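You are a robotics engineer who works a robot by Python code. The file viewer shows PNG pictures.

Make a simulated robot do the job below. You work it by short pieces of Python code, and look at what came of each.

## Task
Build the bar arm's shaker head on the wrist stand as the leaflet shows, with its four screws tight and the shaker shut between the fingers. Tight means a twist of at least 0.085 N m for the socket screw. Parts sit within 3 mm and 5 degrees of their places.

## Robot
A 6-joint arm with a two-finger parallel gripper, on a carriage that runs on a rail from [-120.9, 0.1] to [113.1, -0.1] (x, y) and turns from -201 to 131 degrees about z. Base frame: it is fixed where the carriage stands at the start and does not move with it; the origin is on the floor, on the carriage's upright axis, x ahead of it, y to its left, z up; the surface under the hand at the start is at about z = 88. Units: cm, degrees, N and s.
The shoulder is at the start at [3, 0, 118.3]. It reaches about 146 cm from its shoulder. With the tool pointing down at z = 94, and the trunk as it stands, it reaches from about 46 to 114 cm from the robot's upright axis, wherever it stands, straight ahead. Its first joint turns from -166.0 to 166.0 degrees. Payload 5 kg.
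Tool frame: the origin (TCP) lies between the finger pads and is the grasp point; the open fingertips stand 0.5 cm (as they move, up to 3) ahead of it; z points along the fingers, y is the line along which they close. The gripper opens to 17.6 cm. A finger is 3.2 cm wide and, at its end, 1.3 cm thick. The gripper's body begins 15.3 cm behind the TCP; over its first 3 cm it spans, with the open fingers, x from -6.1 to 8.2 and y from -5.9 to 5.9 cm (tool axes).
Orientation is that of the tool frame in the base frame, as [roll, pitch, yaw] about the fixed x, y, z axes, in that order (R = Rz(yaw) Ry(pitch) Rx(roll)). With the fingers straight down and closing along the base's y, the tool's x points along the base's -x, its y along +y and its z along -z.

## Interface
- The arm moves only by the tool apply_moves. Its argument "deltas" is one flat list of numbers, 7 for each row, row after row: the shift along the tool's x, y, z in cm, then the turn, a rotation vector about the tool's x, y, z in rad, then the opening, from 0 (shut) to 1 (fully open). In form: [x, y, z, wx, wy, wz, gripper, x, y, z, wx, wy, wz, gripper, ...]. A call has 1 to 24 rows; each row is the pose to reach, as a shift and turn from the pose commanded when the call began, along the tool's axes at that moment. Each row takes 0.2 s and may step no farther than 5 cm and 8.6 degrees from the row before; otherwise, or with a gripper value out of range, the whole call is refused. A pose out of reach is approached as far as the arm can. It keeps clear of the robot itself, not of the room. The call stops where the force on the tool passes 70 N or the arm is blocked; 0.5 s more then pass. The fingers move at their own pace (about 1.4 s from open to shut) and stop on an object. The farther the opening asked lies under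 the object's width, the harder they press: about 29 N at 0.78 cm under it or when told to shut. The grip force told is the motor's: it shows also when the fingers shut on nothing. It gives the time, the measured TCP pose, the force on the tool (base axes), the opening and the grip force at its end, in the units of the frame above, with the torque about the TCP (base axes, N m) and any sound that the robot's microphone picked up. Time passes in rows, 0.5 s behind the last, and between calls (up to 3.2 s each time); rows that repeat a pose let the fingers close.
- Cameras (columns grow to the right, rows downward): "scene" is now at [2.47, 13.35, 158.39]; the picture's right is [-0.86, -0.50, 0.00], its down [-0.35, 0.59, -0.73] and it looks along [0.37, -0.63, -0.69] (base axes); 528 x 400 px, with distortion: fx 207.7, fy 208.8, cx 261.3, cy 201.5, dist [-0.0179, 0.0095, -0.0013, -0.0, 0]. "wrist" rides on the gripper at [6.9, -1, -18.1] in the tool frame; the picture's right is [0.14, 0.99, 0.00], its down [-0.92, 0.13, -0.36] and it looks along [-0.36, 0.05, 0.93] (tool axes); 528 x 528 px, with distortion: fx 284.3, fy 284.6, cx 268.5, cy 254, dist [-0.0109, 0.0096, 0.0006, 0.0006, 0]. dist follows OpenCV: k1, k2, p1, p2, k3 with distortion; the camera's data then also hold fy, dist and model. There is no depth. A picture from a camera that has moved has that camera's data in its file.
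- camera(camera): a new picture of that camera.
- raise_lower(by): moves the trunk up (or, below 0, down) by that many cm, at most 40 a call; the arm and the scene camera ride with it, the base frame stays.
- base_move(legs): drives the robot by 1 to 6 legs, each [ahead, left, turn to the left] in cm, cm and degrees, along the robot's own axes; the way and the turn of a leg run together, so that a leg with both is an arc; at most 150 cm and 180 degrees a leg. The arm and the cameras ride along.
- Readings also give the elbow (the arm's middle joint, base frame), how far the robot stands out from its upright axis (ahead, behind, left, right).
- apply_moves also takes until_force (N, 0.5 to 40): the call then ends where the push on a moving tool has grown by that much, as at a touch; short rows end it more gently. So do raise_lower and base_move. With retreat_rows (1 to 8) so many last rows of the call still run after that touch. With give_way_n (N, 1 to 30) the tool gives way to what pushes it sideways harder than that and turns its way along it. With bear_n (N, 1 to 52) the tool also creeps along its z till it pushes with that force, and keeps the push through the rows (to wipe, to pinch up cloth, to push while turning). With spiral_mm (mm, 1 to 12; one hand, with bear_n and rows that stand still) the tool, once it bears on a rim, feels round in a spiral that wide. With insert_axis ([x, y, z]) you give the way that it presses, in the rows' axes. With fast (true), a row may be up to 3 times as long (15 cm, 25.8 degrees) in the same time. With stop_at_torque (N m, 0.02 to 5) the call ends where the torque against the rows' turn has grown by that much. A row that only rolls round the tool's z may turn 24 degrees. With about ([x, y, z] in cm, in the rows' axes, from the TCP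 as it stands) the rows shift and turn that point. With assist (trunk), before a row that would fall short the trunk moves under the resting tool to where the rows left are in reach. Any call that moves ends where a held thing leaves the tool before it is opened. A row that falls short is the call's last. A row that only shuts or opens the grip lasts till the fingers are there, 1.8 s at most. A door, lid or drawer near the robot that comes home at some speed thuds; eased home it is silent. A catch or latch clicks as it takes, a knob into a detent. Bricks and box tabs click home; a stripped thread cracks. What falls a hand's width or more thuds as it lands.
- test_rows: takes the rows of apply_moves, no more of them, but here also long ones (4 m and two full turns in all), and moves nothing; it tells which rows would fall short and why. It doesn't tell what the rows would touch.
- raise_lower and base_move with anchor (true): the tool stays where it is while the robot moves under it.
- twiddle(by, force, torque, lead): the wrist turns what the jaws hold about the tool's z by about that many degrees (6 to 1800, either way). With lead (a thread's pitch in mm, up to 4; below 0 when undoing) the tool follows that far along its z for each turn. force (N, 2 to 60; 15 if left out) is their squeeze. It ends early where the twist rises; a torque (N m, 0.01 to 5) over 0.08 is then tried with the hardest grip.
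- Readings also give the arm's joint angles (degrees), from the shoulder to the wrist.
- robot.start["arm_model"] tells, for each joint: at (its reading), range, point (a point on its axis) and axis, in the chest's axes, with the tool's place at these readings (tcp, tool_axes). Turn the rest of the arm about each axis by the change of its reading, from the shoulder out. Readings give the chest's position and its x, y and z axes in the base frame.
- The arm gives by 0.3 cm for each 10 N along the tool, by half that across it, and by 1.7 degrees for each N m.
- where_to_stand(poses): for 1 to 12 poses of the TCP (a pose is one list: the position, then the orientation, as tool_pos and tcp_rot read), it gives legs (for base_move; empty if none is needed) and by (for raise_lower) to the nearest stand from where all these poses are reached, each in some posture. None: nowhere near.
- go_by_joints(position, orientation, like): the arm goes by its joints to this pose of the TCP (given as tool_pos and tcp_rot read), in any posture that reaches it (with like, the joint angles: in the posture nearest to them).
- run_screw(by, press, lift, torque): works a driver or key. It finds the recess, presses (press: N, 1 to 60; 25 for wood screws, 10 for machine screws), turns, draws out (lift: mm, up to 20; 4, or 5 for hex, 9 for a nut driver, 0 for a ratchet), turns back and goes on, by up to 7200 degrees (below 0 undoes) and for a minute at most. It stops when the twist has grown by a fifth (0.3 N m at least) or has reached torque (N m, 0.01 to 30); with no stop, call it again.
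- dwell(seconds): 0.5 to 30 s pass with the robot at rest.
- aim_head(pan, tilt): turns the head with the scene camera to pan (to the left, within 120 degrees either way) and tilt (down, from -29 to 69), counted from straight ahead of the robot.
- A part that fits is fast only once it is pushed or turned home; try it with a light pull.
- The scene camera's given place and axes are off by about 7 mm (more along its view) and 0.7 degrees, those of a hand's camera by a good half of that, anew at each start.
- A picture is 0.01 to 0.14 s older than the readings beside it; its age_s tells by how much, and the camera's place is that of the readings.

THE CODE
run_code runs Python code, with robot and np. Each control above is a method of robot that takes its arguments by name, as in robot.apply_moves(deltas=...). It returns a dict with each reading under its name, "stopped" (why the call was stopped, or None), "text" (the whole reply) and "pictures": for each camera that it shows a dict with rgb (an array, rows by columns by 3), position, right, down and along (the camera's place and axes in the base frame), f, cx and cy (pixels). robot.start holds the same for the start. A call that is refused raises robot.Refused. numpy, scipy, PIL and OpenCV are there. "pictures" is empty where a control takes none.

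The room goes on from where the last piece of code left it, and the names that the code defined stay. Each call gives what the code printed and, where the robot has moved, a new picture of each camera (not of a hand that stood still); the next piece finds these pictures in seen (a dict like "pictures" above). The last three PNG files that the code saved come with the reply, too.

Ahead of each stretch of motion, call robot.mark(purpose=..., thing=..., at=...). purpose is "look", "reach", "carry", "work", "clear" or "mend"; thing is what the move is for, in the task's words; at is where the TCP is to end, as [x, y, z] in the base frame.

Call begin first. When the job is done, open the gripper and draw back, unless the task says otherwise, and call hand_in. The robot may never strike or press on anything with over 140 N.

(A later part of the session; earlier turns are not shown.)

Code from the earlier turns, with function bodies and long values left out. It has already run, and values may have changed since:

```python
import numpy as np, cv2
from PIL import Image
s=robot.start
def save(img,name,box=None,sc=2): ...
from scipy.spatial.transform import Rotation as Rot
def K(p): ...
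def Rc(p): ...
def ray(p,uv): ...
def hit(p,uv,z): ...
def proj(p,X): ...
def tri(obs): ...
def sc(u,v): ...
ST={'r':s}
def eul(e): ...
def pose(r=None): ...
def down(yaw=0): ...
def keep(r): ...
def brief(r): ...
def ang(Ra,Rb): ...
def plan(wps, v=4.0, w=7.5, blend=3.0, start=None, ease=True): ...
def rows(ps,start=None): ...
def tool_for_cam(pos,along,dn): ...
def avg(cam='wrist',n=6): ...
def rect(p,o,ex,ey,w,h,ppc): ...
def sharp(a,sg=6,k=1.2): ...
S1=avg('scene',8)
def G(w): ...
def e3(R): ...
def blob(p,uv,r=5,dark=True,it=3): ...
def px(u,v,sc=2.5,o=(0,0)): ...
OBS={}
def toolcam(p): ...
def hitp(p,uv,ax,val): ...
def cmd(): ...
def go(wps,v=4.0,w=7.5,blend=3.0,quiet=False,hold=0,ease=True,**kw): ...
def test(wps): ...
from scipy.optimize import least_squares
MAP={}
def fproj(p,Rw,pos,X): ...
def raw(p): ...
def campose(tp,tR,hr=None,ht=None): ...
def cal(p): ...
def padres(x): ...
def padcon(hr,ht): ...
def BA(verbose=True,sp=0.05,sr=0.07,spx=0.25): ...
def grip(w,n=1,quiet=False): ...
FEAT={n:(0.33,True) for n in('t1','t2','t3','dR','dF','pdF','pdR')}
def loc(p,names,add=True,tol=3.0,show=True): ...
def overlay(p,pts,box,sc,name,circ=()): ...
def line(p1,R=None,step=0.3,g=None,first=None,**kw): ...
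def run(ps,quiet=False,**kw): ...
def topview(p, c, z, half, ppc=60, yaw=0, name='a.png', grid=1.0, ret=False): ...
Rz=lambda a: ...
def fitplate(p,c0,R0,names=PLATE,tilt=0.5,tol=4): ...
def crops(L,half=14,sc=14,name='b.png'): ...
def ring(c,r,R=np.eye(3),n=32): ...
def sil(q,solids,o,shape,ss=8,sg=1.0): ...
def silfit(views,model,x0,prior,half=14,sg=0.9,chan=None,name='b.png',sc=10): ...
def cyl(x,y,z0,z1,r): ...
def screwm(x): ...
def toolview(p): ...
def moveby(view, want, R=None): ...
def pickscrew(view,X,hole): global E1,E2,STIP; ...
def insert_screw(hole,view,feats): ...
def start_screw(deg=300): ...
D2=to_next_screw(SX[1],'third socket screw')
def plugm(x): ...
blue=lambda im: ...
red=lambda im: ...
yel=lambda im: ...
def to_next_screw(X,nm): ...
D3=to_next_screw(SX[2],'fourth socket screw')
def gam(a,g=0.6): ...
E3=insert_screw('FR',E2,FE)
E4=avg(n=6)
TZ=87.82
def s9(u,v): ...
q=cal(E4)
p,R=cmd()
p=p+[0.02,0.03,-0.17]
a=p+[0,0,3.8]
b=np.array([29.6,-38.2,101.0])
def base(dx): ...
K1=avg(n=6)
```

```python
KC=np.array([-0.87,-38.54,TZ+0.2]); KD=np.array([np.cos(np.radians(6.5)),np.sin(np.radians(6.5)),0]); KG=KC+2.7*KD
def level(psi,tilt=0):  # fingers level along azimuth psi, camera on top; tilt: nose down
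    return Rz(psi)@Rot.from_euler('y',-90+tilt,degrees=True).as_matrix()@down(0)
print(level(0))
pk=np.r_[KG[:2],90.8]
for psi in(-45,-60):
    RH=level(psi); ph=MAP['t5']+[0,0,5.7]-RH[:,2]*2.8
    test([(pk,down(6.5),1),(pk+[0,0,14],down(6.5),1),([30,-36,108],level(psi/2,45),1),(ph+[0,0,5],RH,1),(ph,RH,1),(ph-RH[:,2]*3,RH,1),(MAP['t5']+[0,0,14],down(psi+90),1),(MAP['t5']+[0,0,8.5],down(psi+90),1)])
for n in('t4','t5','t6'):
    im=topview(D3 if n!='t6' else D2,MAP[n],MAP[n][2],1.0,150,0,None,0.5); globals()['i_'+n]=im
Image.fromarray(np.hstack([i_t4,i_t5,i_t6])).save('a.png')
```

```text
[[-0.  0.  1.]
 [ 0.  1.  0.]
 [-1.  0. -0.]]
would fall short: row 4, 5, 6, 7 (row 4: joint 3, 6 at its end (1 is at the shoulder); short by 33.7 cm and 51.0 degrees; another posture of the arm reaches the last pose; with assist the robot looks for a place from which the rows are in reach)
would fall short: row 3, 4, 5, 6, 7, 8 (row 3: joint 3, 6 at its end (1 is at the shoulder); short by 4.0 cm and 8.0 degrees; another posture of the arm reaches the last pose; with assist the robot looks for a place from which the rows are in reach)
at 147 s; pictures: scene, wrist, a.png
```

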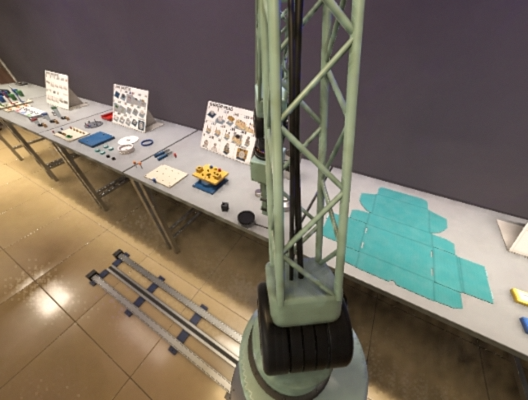

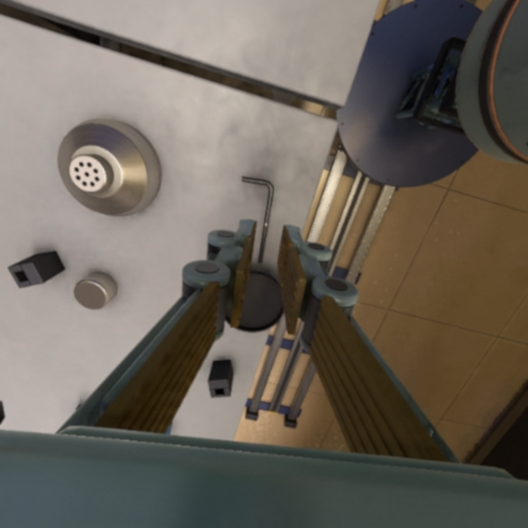

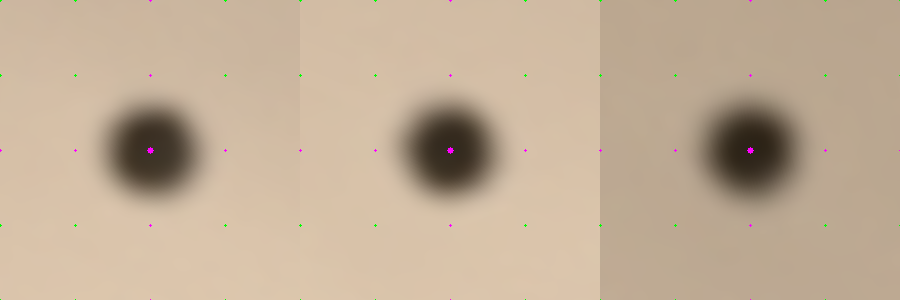

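```python
AM=s['arm_model']; JI=[0,1,3,4,5,6]; LIM=np.array(AM['range'])[JI]; Q0=np.array(AM['at'])[JI]
AX_=np.array(AM['axis'])[JI]; AX_/=np.linalg.norm(AX_,axis=1)[:,None]; PT_=np.array(AM['point'])[JI]
def fk(q,chest):
    R=np.eye(3);t=np.zeros(3)
    for a,p_,dq in zip(AX_,PT_,np.radians(q-Q0)):
        Ri=Rot.from_rotvec(a*dq).as_matrix(); t=t+R@(p_-Ri@p_); R=R@Ri
    return R@np.array(AM['tcp'])+t+chest, R@np.diag([-1.,1,-1])
def curq(): return np.array(ST['r']['joint angles'])[JI]
def chest(): return np.array(ST['r']['chest position'])
def ik(p,R,q,ch):
    def f(x):
        a,B=fk(x,ch); return np.r_[a-p,30*Rot.from_matrix(B@R.T).as_rotvec(),1e-3*(x-q)]
    s_=least_squares(f,q,method='lm'); return s_.x,np.abs(s_.fun[:6]).max()
def sim(wps,ch=None,q=None,start=None,every=3,**k):
    ch=chest() if ch is None else np.array(ch); q=curq() if q is None else q; mx=0
    ps=plan(wps,start=start or cmd(),**k)
    for i,(p,R,g) in enumerate(ps):
        q1,e=ik(p,R,q,ch); st=np.abs(q1-q).max(); mx=max(mx,st); q=q1; bad=np.any(q<LIM[:,0])|np.any(q>LIM[:,1])|(e>0.05)
        if i%every==0 or i==len(ps)-1 or bad: print(i,p.round(1),q.round(0),'step',round(st),'BAD' if bad else '')
    print('max step',mx); return q
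print(fk(curq(),chest())[0],pose()[0])
def level(psi,tilt=0):  # fingers level along azimuth psi, camera on top; tilt: nose down
    return Rz(psi+180)@Rot.from_euler('y',90-tilt,degrees=True).as_matrix()@down(0)
print(level(0))
RH=level(-60); ph=MAP['t5']+[0,0,5.7]-RH[:,2]*2.8
q=sim([(pk,down(6.5),1),(pk+[0,0,14],down(25),1),([35,-38,108],level(-80,60),1),(ph+[0,0,5],RH,1),(ph,RH,1),(ph-RH[:,2]*3,RH,1),(MAP['t5']+[0,0,14],down(120),1),(MAP['t5']+[0,0,8.5],down(120),1)])
```

```text
[  2.43 -38.16 101.04] [  2.26 -38.18 100.98]
[[ 0. -0.  1.]
 [-0. -1. -0.]
 [ 1.  0. -0.]]
0 [  2.2 -38.2  98.7] [ 55.  23. 142.  -0.  15. -62.] step 3 
3 [  1.8 -38.2  94.8] [ 56.  28. 143.  -0.   9. -68.] step 5 
6 [  3.4 -38.2 104.9] [ 53.  17. 139.  -3.  24. -79.] step 3 
9 [ 12.6 -38.2 105.8] [ 40.  18. 135. -23.  24. -68.] step 7 
12 [ 21.9 -38.1 106.7] [ 30.  21. 130. -41.  27. -63.] step 6 
15 [ 31.1 -38.  107.6] [ 23.  24. 125. -56.  28. -64.] step 5 
18 [ 40.7 -38.7 106.2] [ 16.  31. 124. -92.  35. -36.] step 16 
21 [ 50.5 -39.8 103.2] [  11.   44.  122. -116.   56.  -12.] step 8 
24 [ 60.2 -41.  100.1] [  10.   58.  113. -127.   79.   -7.] step 7 
27 [ 61.3 -39.1  94.6] [   9.   65.  110. -128.   85.   -4.] step 2 
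30 [ 61.8 -40.   96.6] [  11.   53.  111. -124.   56.  -15.] step 10 
33 [ 62.5 -41.3  98.7] [ 16.  46. 103. -94.  29. -50.] step 17 
36 [ 63.2 -42.5 100.7] [  22.   46.   87.  -24.   33. -123.] step 20 
39 [ 63.9 -43.6 101.5] [  26.   53.   65.    0.   61. -146.] step 8 
41 [ 63.9 -43.7  97.2] [  26.   55.   67.    0.   58. -146.] step 1 
max step 27.63455815990929
at 147 s; pictures: none, as the robot has not moved
```

```python
off=cmd()[0]-raw(K1)[0]; print(off)
r=go([(np.r_[KG[:2],92.2]+off,down(6.5),G(1.6))],v=3,quiet=True)
K2=avg(n=4); topview(K2,KG,TZ+0.2,(7,4),90,6.5,'a.png'); print(raw(K2)[0])
```

```text
[ 0.01 -0.01 -0.16]
[  1.81 -38.22  92.18]
at 149 s; pictures: scene, wrist, a.png
```

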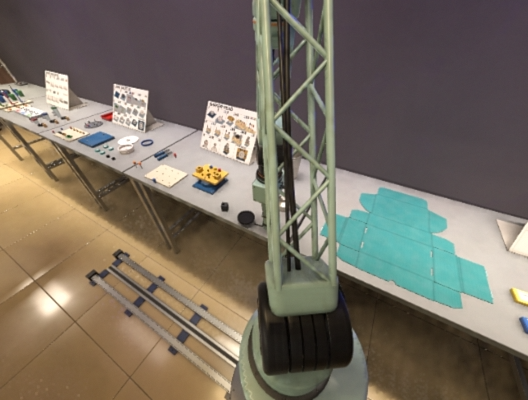

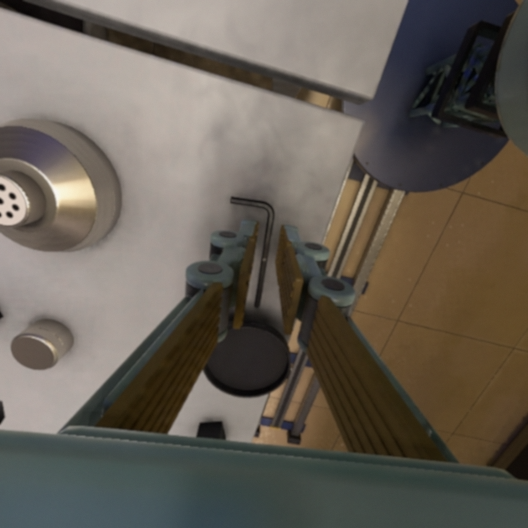

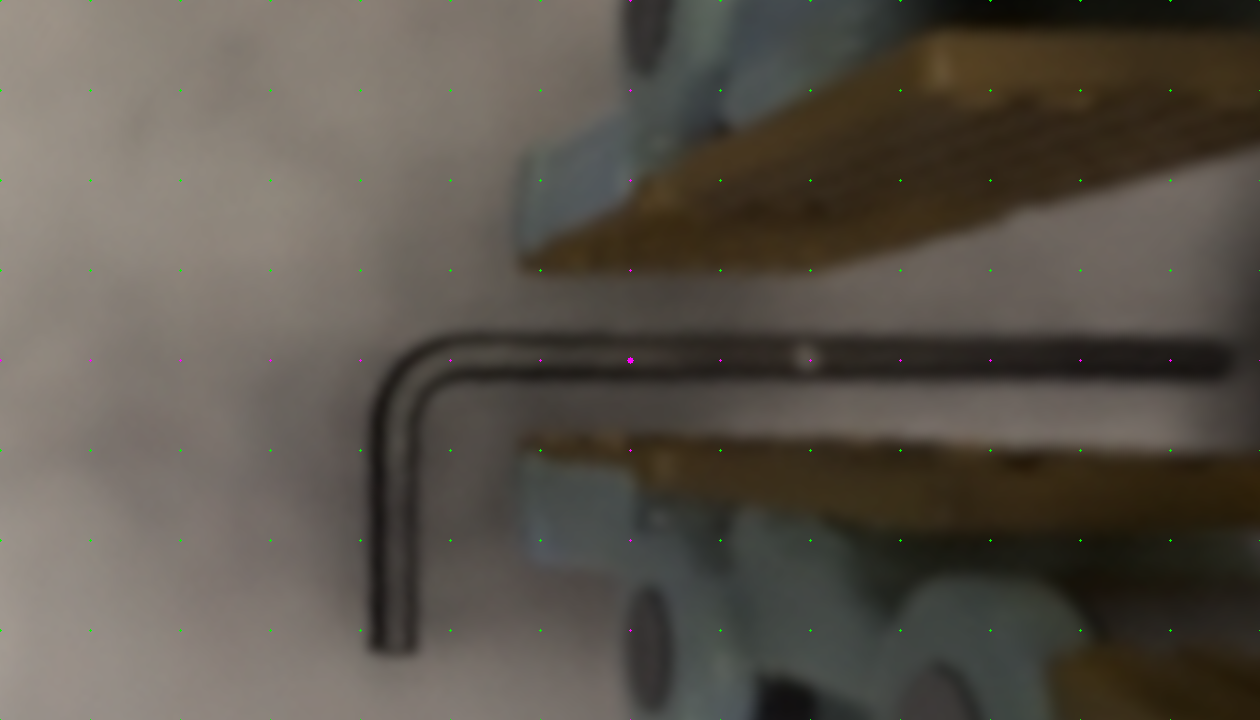

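```python
p,R=cmd()
r=line(p+[0,0.02,-1.8],step=0.15,until_force=3)
K3=avg(n=2); print(raw(K3)[0],cmd()[0])
p,R=cmd(); r=run([(p+[0,0,-0.12],R,ST['g'])]*3)
```

```text
{'time': 151.5, 'stopped': "stopped in row 12: the force on the tool changed by as much as was asked; the commanded pose now lies on the row's line, as far along as the tool got", 'tool_pos': [1.77, -38.14, 90.77], 'tcp_rot': [-179.9, 0.0, -173.5], 'ft_force': [-0.2, 0.0, 1.2], 'moment': [-0.02, -0.03, 0.0], 'width': 1.67, 'gripper_force': 0.0, 'joint angles': [55.5, 32.3, 0.0, 143.9, -2.7, 3.7, -59.4]}
  > joints allow a turn about the tool's z of: [240.0, -120.0]
  > stopped in row 12: the force on the tool changed by as much as was asked; the commanded pose now lies on the row's line, as far along as the tool got
[  1.76 -38.15  90.75] [  1.82 -38.23  90.77]
{'time': 152.2, 'stopped': None, 'tool_pos': [1.81, -38.14, 90.82], 'tcp_rot': [-179.9, 0.0, -173.5], 'ft_force': [-1.5, 0.2, 3.3], 'moment': [0.0, 0.0, -0.01], 'width': 1.67, 'gripper_force': 0.0, 'joint angles': [55.4, 32.4, 0.0, 143.9, -3.0, 3.7, -59.1]}
  > mean force: [-1.45, -0.69, 3.32]
  > joints allow a turn about the tool's z of: [240.0, -120.0]
at 152 s; pictures: scene, wrist
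```

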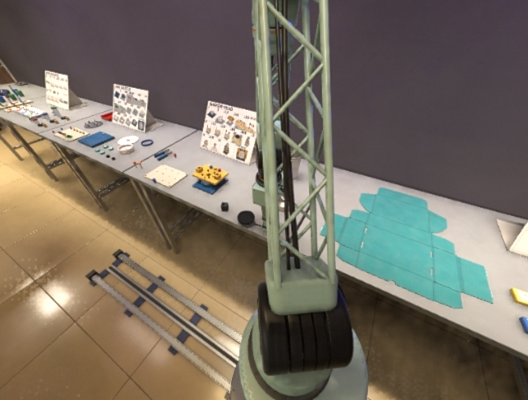

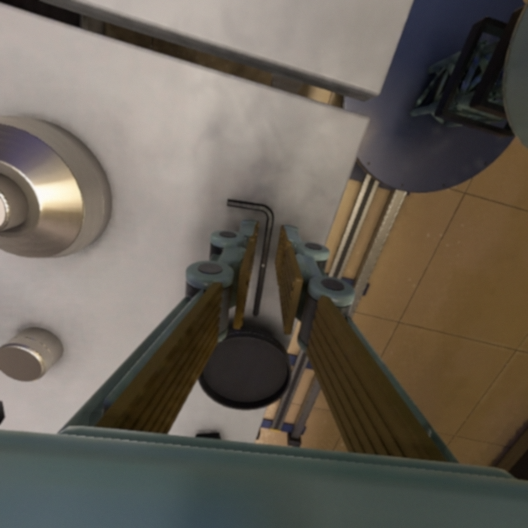

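```python
p,R=cmd()
r=run([(p+[0,0,0.03],R,0)]); r=grip(0,quiet=True)
K4=avg(n=4)
robot.mark(purpose='carry',thing='hex key',at=[62.5,-41.3,94.4])
r=go([(p+[0,0,2.0],None,0)],v=1.0)
K5=avg(n=4)
im=np.hstack([np.array(Image.fromarray(gam(q['rgb'][190:330,215:305])).resize((90*6,140*6),Image.LANCZOS)) for q in(K4,K5)]); Image.fromarray(im).save('a.png')
```

```text
{'time': 153.3, 'stopped': None, 'tool_pos': [1.92, -38.22, 91.09], 'tcp_rot': [-179.8, -0.1, -173.4], 'ft_force': [1.9, 1.1, 11.3], 'moment': [0.35, -0.14, 0.03], 'width': 0.0, 'gripper_force': 21.9, 'joint angles': [55.4, 32.1, 0.0, 143.7, -3.1, 4.1, -59.0]}
  > joints allow a turn about the tool's z of: [240.0, -120.0]
{'time': 154.5, 'stopped': 'stopped in row 3: the held thing left the tool; the commanded pose is now the measured one', 'tool_pos': [1.96, -38.16, 91.5], 'tcp_rot': [-179.9, -0.1, -173.4], 'ft_force': [-0.1, 0.3, 0.1], 'moment': [-0.08, -0.01, 0.01], 'width': 0.0, 'gripper_force': 22.0, 'joint angles': [55.4, 31.5, 0.0, 143.6, -2.1, 5.0, -60.1]}
  > joints allow a turn about the tool's z of: [240.0, -120.0]
  > stopped in row 3: the held thing left the tool; the commanded pose is now the measured one
at 155 s; pictures: scene, wrist, a.png
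```

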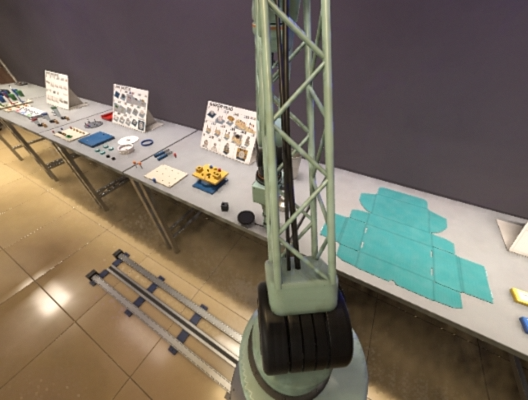

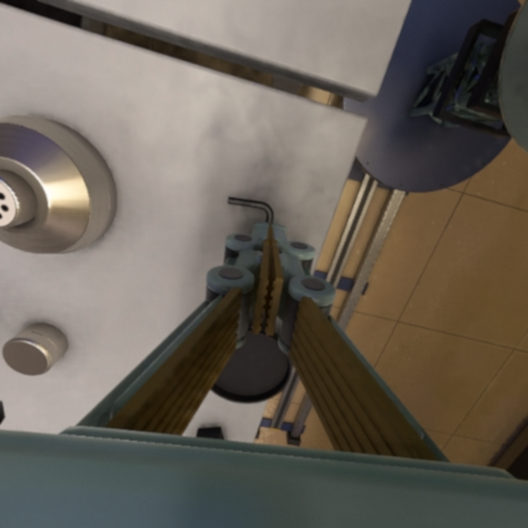

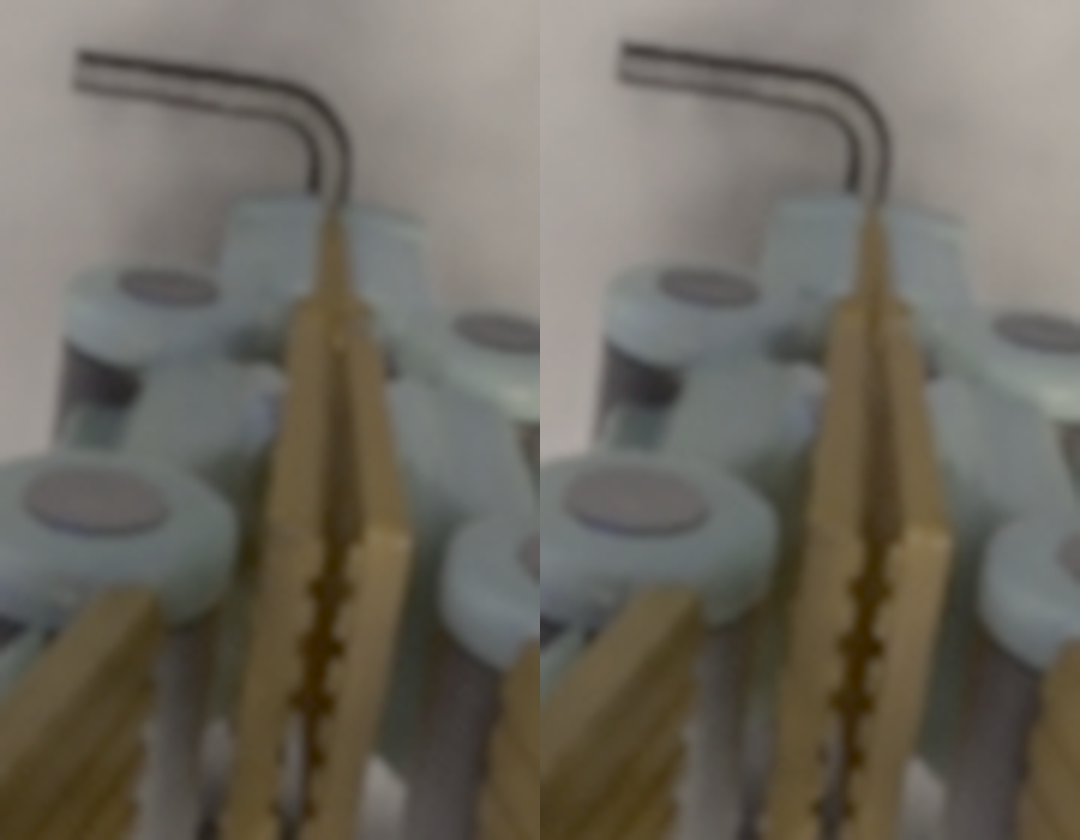

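```python
robot.mark(purpose='mend',thing='hex key',at=[1.8,-38.2,90.8])
ST['cmd']=(pose()[0],down(6.5)); p,R=cmd()
r=run([(p,R,G(1.2))],quiet=True)
K6=avg(n=4); topview(K6,KG,TZ+0.2,(7,4),90,6.5,'a.png'); print(raw(K6)[0],p,ST['r']['width'])
```

```text
[  1.91 -38.12  91.43] [  1.96 -38.16  91.5 ] 1.2
at 155 s; pictures: scene, wrist, a.png
```

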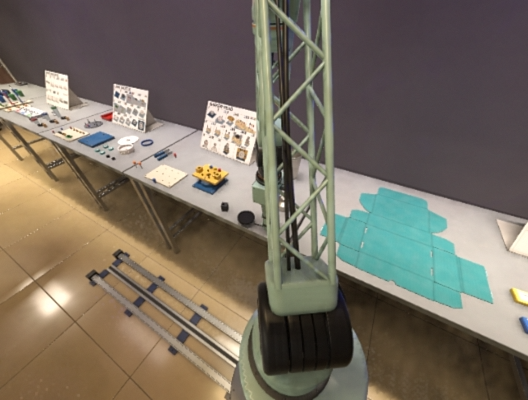

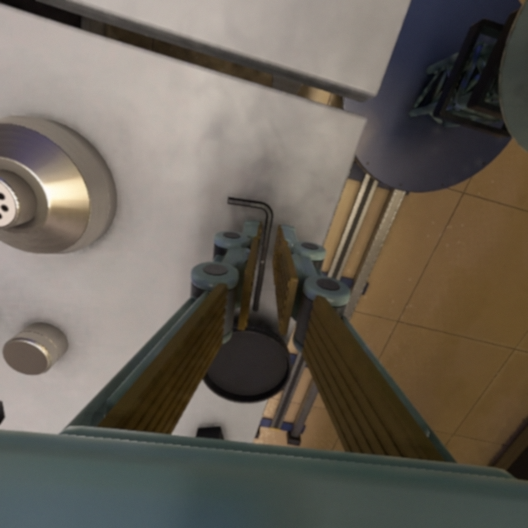

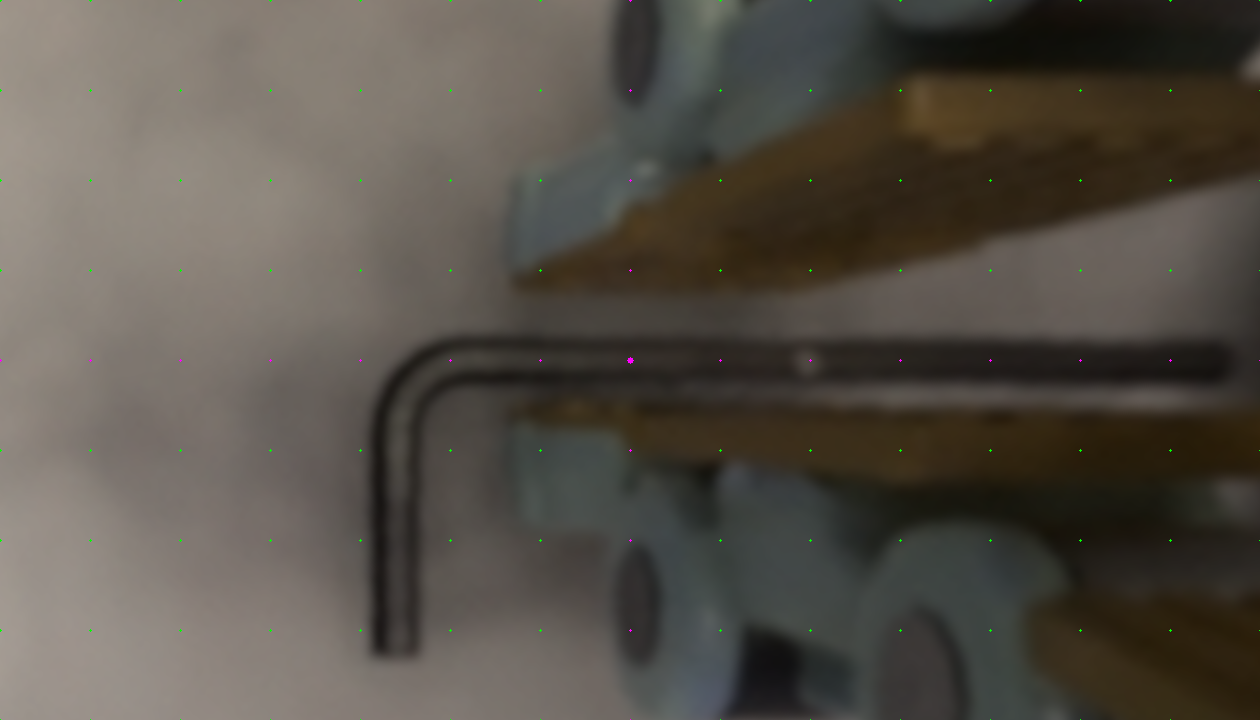

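```python
p,R=cmd(); p1=p+[-0.08,-0.12,0]
r=run([(np.r_[p1[:2],z],R,G(1.2)) for z in(91.2,90.9,90.6,90.4,90.35,90.35)])
p,R=cmd()
r=run([(p,R,G(0.2))]*2)
K7=avg(n=4); save(gam(K7['rgb']),'a.png',box=(215,190,305,330),sc=7)
```

```text
{'time': 156.6, 'stopped': None, 'tool_pos': [1.79, -38.34, 90.66], 'tcp_rot': [-179.9, 0.0, -173.4], 'ft_force': [-0.9, -0.6, 13.3], 'moment': [0.06, -0.07, 0.0], 'width': 1.2, 'gripper_force': 0.1, 'joint angles': [55.6, 32.5, 0.0, 143.7, -1.8, 3.7, -60.5]}
  > joints allow a turn about the tool's z of: [240.0, -120.0]
{'time': 162.0, 'stopped': None, 'tool_pos': [1.75, -38.3, 90.71], 'tcp_rot': [-179.9, 0.1, -173.4], 'ft_force': [0.3, 0.3, 11.5], 'moment': [0.03, 0.02, 0.01], 'width': 0.64, 'gripper_force': 14.6, 'joint angles': [55.6, 32.5, 0.0, 143.8, -1.7, 3.6, -60.6]}
  > mean force: [0.22, 0.56, 11.03]
  > joints allow a turn about the tool's z of: [240.0, -120.0]
at 162 s; pictures: scene, wrist, a.png
```

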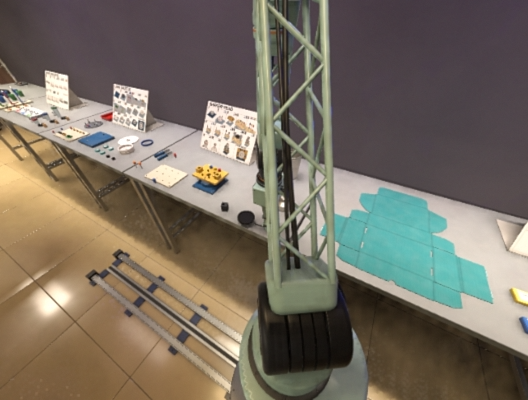

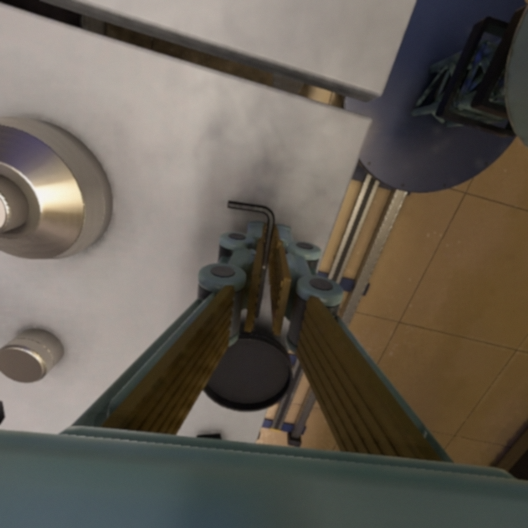

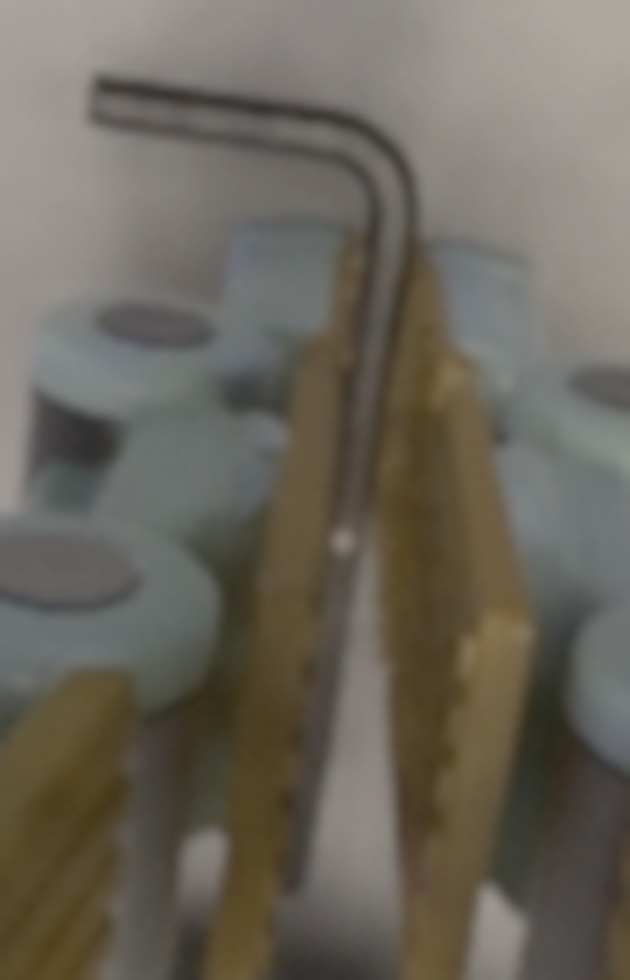

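```python
robot.mark(purpose='carry',thing='hex key',at=[62.5,-41.3,94.4])
p,R=cmd()
r=run([(p+[0,0,z],R,G(0.2)) for z in(0.2,0.4,0.6,0.9,1.4,2.0,2.5)])
K8=avg(n=4)
im=np.hstack([np.array(Image.fromarray(gam(q['rgb'][190:330,215:305])).resize((90*6,140*6),Image.LANCZOS)) for q in(K7,K8)]); Image.fromarray(im).save('a.png')
```

```text
{'time': 163.8, 'stopped': None, 'tool_pos': [1.78, -38.29, 92.81], 'tcp_rot': [-179.8, 0.1, -173.4], 'ft_force': [1.1, 0.0, -0.8], 'moment': [-0.01, -0.02, -0.01], 'width': 0.64, 'gripper_force': 15.3, 'joint angles': [55.6, 29.9, 0.0, 143.4, -0.9, 6.5, -61.5]}
  > joints allow a turn about the tool's z of: [230.0, -110.0]
at 164 s; pictures: scene, wrist, a.png
```

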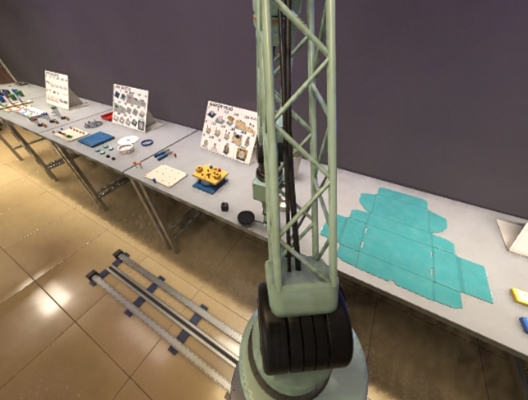

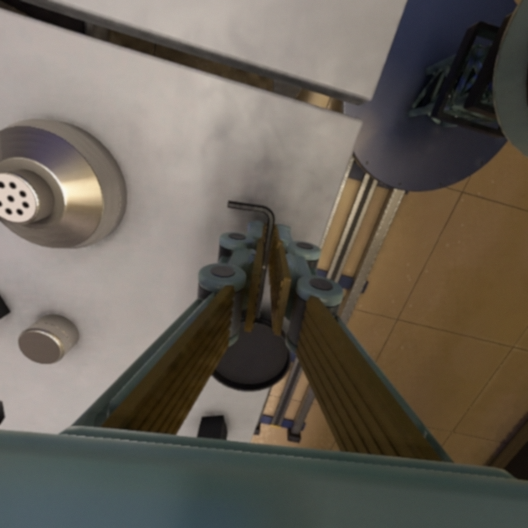

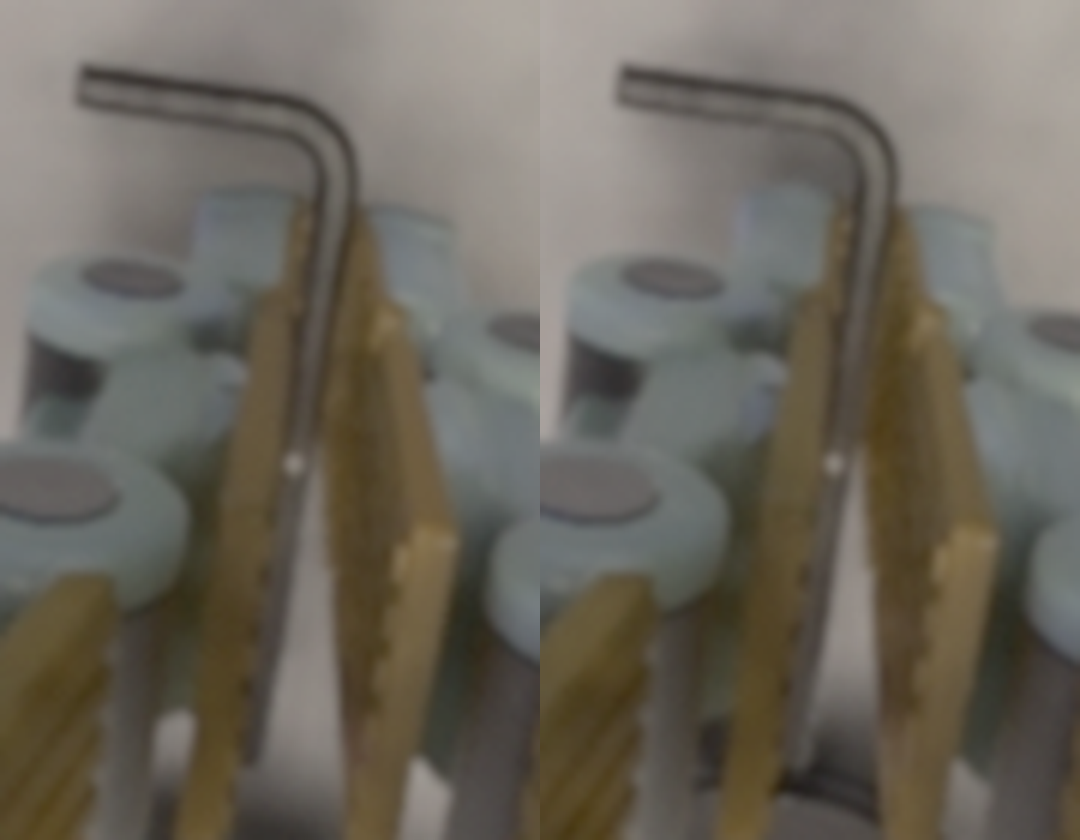

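```python
tv=toolview(K8)
a=hitp(tv,px(797-540,768,6,(215,190)),2,2.7); b=hitp(tv,px(873-540,200,6,(215,190)),2,2.7); c=hitp(tv,px(618-540,86,6,(215,190)),2,2.7); print(a,b,c)
KT=np.array([a[0],0.0,2.7]); RH=level(-60); HK=MAP['t5'].copy()
ph=HK+[0,0,1.2]-RH@KT; print(ph)
p,R=cmd()
wps=[(p+[0,0,9],down(20),None),([14,-39,104],level(-125,82),None),([36,-39,105],level(-85,55),None),(ph+[-1,0.5,4],level(-60,5),None),(ph,RH,None)]
q=sim(wps,v=3.5,w=6.5,blend=2.5,every=4)
r=go(wps,v=3.5,w=6.5,blend=2.5)
K9=avg(n=6); save(K9['rgb'],'a.png',sc=2)
```

```text
[-6.77  0.16  2.7 ] [1.62 0.01 2.7 ] [ 2.59 -3.27  2.7 ]
[ 62.57 -41.35  96.66]
0 [  1.9 -38.3  94.7] [ 56.  28. 143.  -0.   9. -65.] step 4 
4 [  6.  -38.5 102.6] [ 50.  20. 137.  -7.  22. -75.] step 4 
8 [ 14.9 -39.  104. ] [ 40.  22. 131. -20.  27. -78.] step 4 
12 [ 26.5 -39.  104.6] [ 26.  26. 126. -51.  29. -58.] step 7 
16 [ 38.2 -39.2 104.6] [ 17.  32. 123. -82.  35. -40.] step 10 
20 [ 49.9 -40.  102.6] [  11.   44.  121. -112.   55.  -13.] step 6 
24 [ 61.2 -40.9 100.1] [  10.   58.  112. -129.   79.   -8.] step 6 
26 [ 62.6 -41.4  96.7] [  10.   64.  108. -130.   85.   -6.] step 2 
max step 10.430947575241646
{'time': 170.1, 'stopped': None, 'tool_pos': [62.45, -41.24, 96.55], 'tcp_rot': [85.3, -89.9, 34.7], 'ft_force': [0.3, 0.3, -0.4], 'moment': [0.06, 0.01, 0.07], 'width': 0.64, 'gripper_force': 14.8, 'joint angles': [9.9, 64.2, 0.0, 108.2, -129.8, 85.1, -6.0]}
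  > joints allow a turn about the tool's z of: [170.0, -160.0]
at 170 s; pictures: scene, wrist, a.png
```

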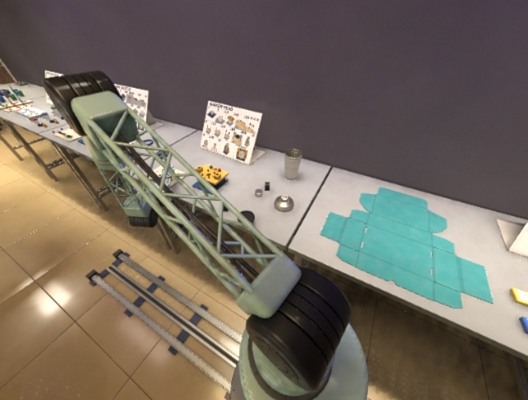

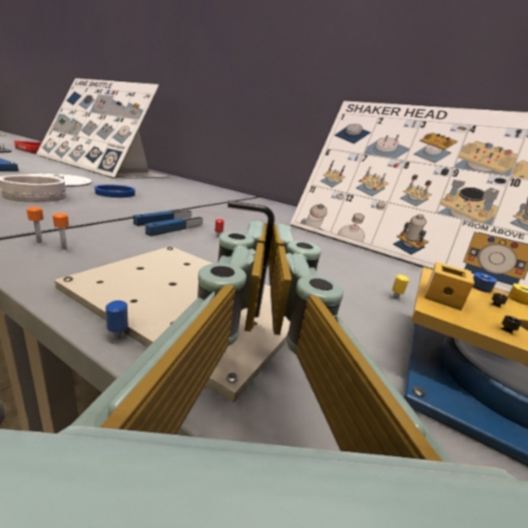

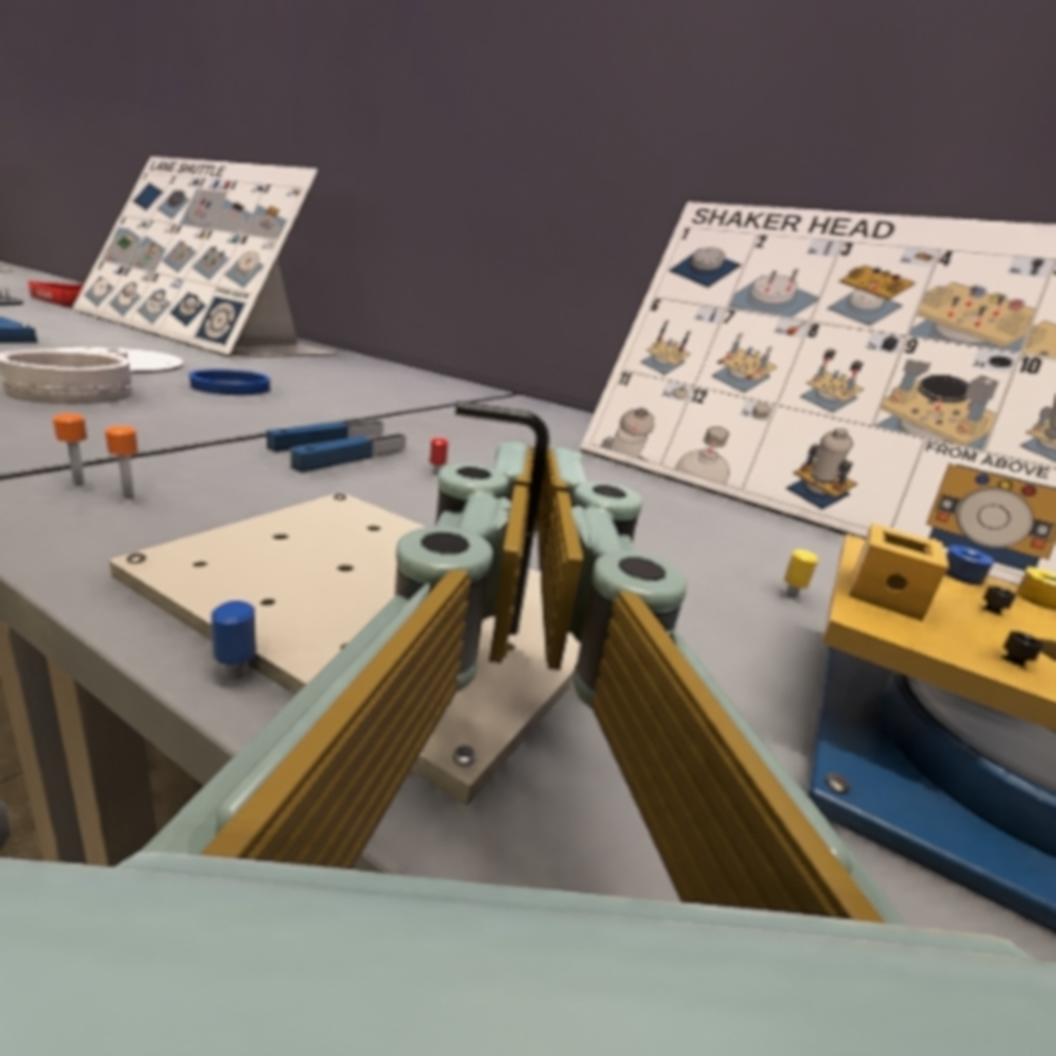

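```python
def locm(p,L,sp=0.2,sr=0.1,show=True):
    tp,tR=raw(p); X=np.array([MAP[n] if isinstance(n,str) else n for n,b in L]); U=np.array([b for n,b in L])
    def res(x):
        Rw,pos=campose(tp+x[:3],Rot.from_rotvec(x[3:]).as_matrix()@tR)
        return np.r_[((fproj(p,Rw,pos,X)-U)/0.2).ravel(),x[:3]/sp,x[3:]/np.radians(sr)]
    x=least_squares(res,np.zeros(6),loss='soft_l1',x_scale='jac').x
    p['fit']=(tp+x[:3],Rot.from_rotvec(x[3:]).as_matrix()@tR); e=proj(cal(p),X)-U
    if show: print('fit',p['fit'][0],'d',x[:3],np.degrees(x[3:]),np.linalg.norm(e,axis=1))
    return p['fit']
q=cal(K9)
for n in('t1','t2','t3','t7','t8','t5','tb2','b3'): print(n,proj(q,MAP[n])[0]*2)
MAP['t9']=np.array([78.91,-39.2,MAP['t8'][2]]); MAP['t10']=np.array([73.92,-39.2,MAP['t8'][2]]); MAP['t11']=np.array([68.92,-39.2,MAP['t8'][2]])
for n in('t9','t10','t11'): FEAT[n]=(0.3,True); OBS[n]=[]
L=[(n,blob(K9,px(*uv,2),5.5)) for n,uv in dict(t3=(373,528),t8=(280,537),t7=(345,568),t9=(200,564),t10=(267,602)).items()]
tp,tR=locm(K9,L)
print('tip',tp+tR@KT,HK)
overlay(K9,[MAP['tb2'],MAP['b3']],(215,280,295,390),10,'a.png',[(HK,0.3),(tp+tR@KT,0.23,(255,0,0))])
```

```text
t1 [513.88 591.79]
t2 [438.6  559.27]
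t3 [372.61 530.85]
t7 [344.06 571.35]
t8 [278.99 539.66]
t5 [507.59 650.91]
tb2 [462.86 762.93]
b3 [836.99 788.9 ]
fit [ 62.34 -41.05  96.32] d [-0.11  0.13 -0.14] [ 0.03  0.01 -0.02] [0.06 0.08 0.05 0.08 0.06]
tip [ 63.68 -43.39  89.54] [ 63.92 -43.69  88.69]
at 170 s; pictures: a.png
```

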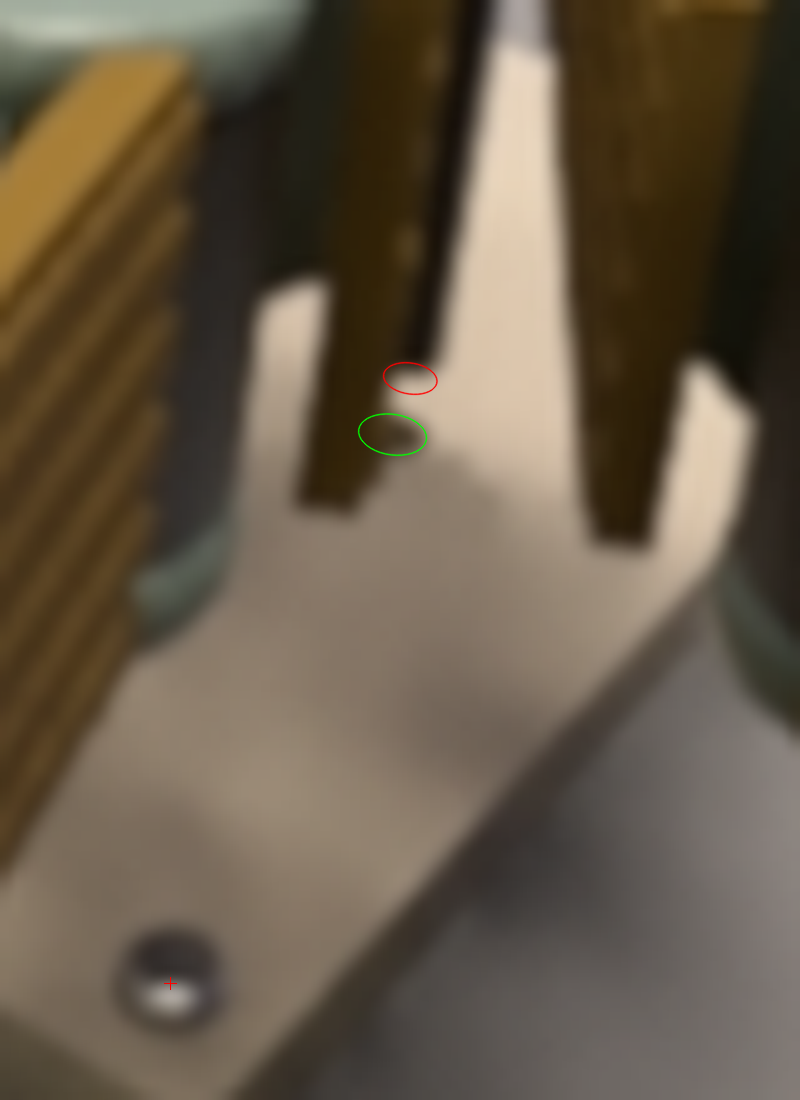

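```python
L2=L+[('tb2',px(170,982,10,(215,280)))]
tp,tR=locm(K9,L2); KT[0]=-6.6
d=HK-(tp+tR@KT); h=-d[2]; d[2]=0; print(d,h); p,R=cmd()
r=run([(p+d+[0,0,-0.3],R,ST['g'])]*2,quiet=True)
K10=avg(n=4); q=cal(K10)
def flatloc(v,names,extra=()):
    q=cal(v); Lq=[]
    for n in names:
        uv=proj(q,MAP[n])[0]; b=blob(v,uv,5.5,True,5)
        if np.linalg.norm(b-uv)<4: Lq.append((n,b))
    return locm(v,Lq+list(extra))
tp,tR=flatloc(K10,['t3','t8','t7','t9','t10']); print('tip',tp+tR@KT,HK)
overlay(K10,[MAP['tb2'],MAP['b3']],(215,280,295,390),10,'a.png',[(HK,0.3),(tp+tR@KT,0.23,(255,0,0))])
```

```text
fit [ 62.33 -41.04  96.32] d [-0.11  0.13 -0.14] [ 0.02 -0.   -0.03] [0.05 0.08 0.04 0.08 0.06 0.02]
[ 0.25 -0.31  0.  ] 1.0311595263225684
fit [ 62.55 -41.39  95.98] d [-0.16  0.21 -0.25] [ 0.01  0.02 -0.  ] [0.07 0.07 0.05 0.08]
tip [ 63.87 -43.73  89.38] [ 63.92 -43.69  88.69]
at 171 s; pictures: scene, wrist, a.png
```

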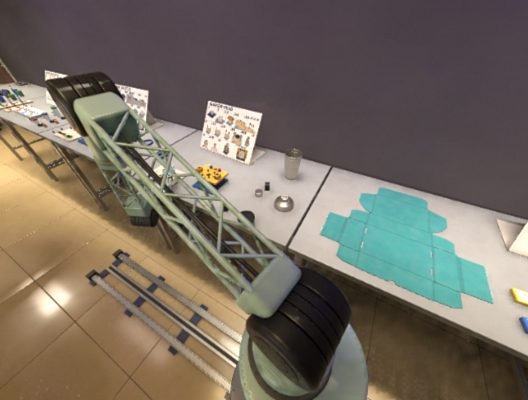

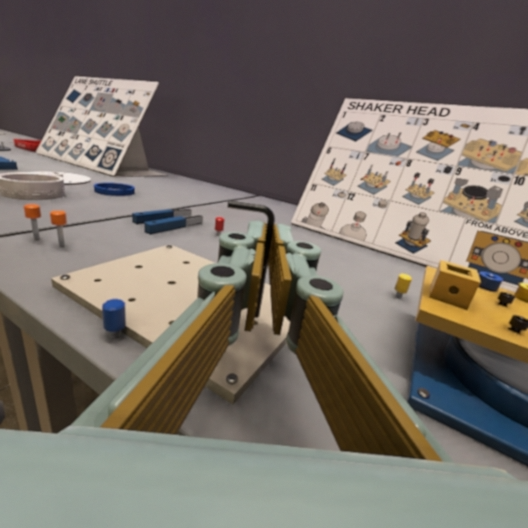

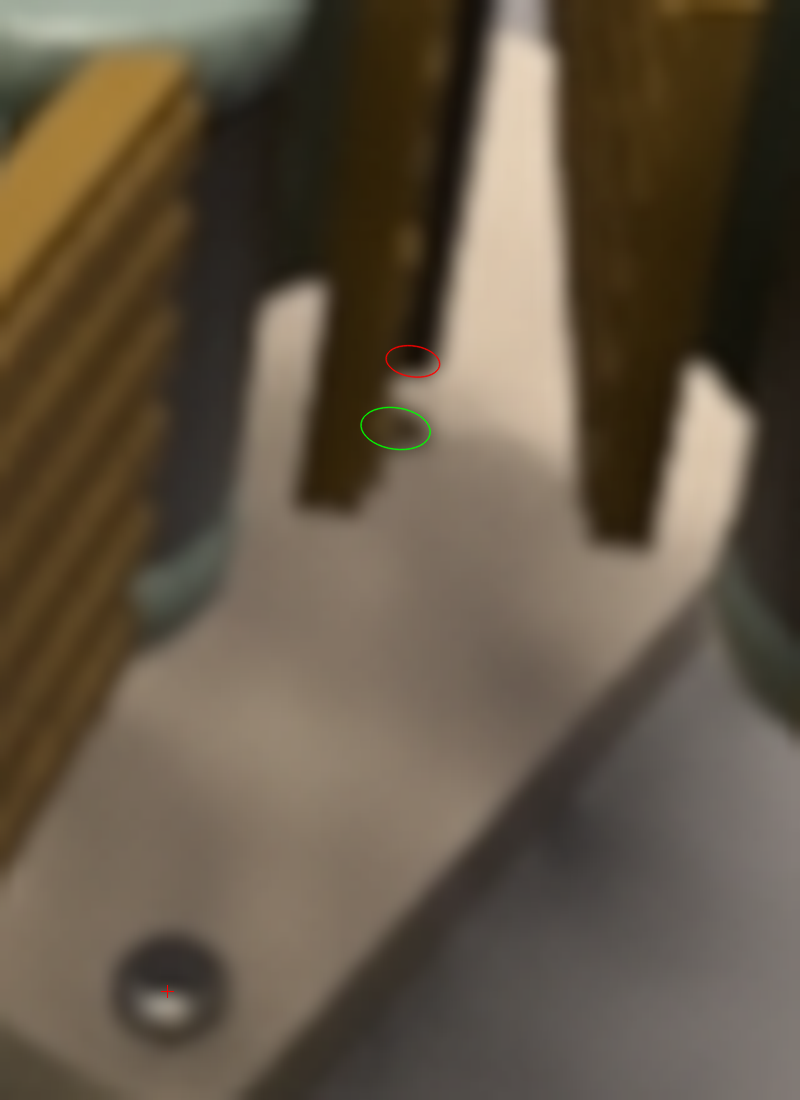

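```python
d=HK-(tp+tR@KT); h=-d[2]; d[2]=0; p,R=cmd(); z0=p[2]
r=line(p+d+[0,0,-h-0.8],first=p+d+[0,0,-0.1],step=0.12,until_force=2.5)
K11=avg(n=4); tp,tR=flatloc(K11,['t3','t8','t7','t9','t10']); print('tip',tp+tR@KT,HK)
overlay(K11,[MAP['tb2'],MAP['b3']],(215,190,305,350),7,'a.png',[(HK,0.3),(tp+tR@KT,0.23,(255,0,0))])
```

```text
{'time': 173.8, 'stopped': None, 'tool_pos': [62.8, -41.54, 94.63], 'tcp_rot': [124.3, -89.8, -4.4], 'ft_force': [0.2, -0.7, 0.0], 'moment': [-0.01, -0.01, 0.02], 'width': 0.64, 'gripper_force': 15.0, 'joint angles': [10.2, 65.8, 0.0, 107.0, -130.1, 85.3, -5.6]}
  > joints allow a turn about the tool's z of: [170.0, -160.0]
fit [ 62.64 -41.31  94.5 ] d [-0.19  0.16 -0.13] [0.   0.01 0.02] [0.06 0.06 0.04 0.08 0.05]
tip [ 63.97 -43.65  87.9 ] [ 63.92 -43.69  88.69]
at 174 s; pictures: scene, wrist, a.png
```

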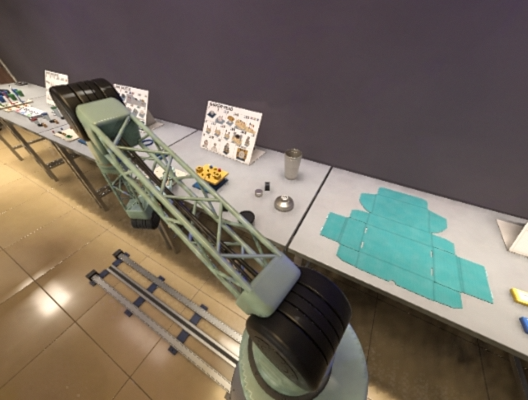

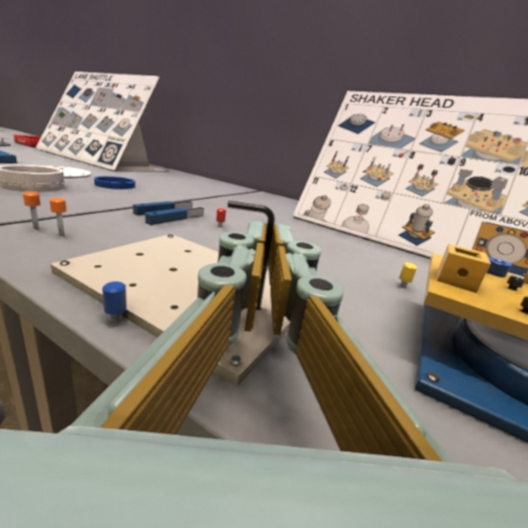

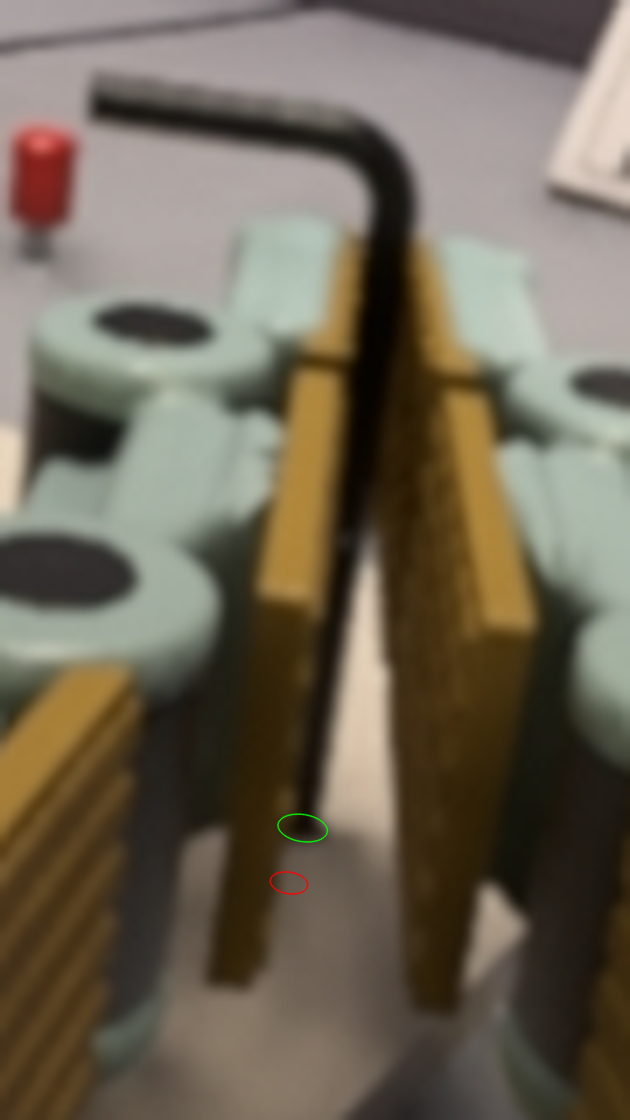

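```python
robot.mark(purpose='clear',thing='hex key',at=[61.5,-39.3,95])
p,R=cmd()
r=run([(p+[0,0,-0.04],R,G(1.1)),(p+[0,0,-0.06],R,G(1.8)),(p+[0,0,-0.08],R,G(2.6)),(p+[0,0,-0.06],R,G(3.4))])
K12=avg(n=6); tp,tR=flatloc(K12,['t3','t8','t9','t10']); save(K12['rgb'],'a.png',box=(195,180,335,350),sc=7)
```

```text
{'time': 175.1, 'stopped': None, 'tool_pos': [62.8, -41.54, 94.6], 'tcp_rot': [123.9, -89.9, -4.0], 'ft_force': [0.1, -0.6, 0.0], 'moment': [0.0, -0.02, -0.03], 'width': 3.39, 'gripper_force': 0.1, 'joint angles': [10.2, 65.8, 0.0, 107.0, -130.1, 85.3, -5.6]}
  > joints allow a turn about the tool's z of: [170.0, -160.0]
fit [ 62.66 -41.32  94.44] d [-0.17  0.15 -0.16] [0.   0.01 0.  ] [0.05 0.09 0.07 0.02]
at 175 s; pictures: scene, wrist, a.png
```

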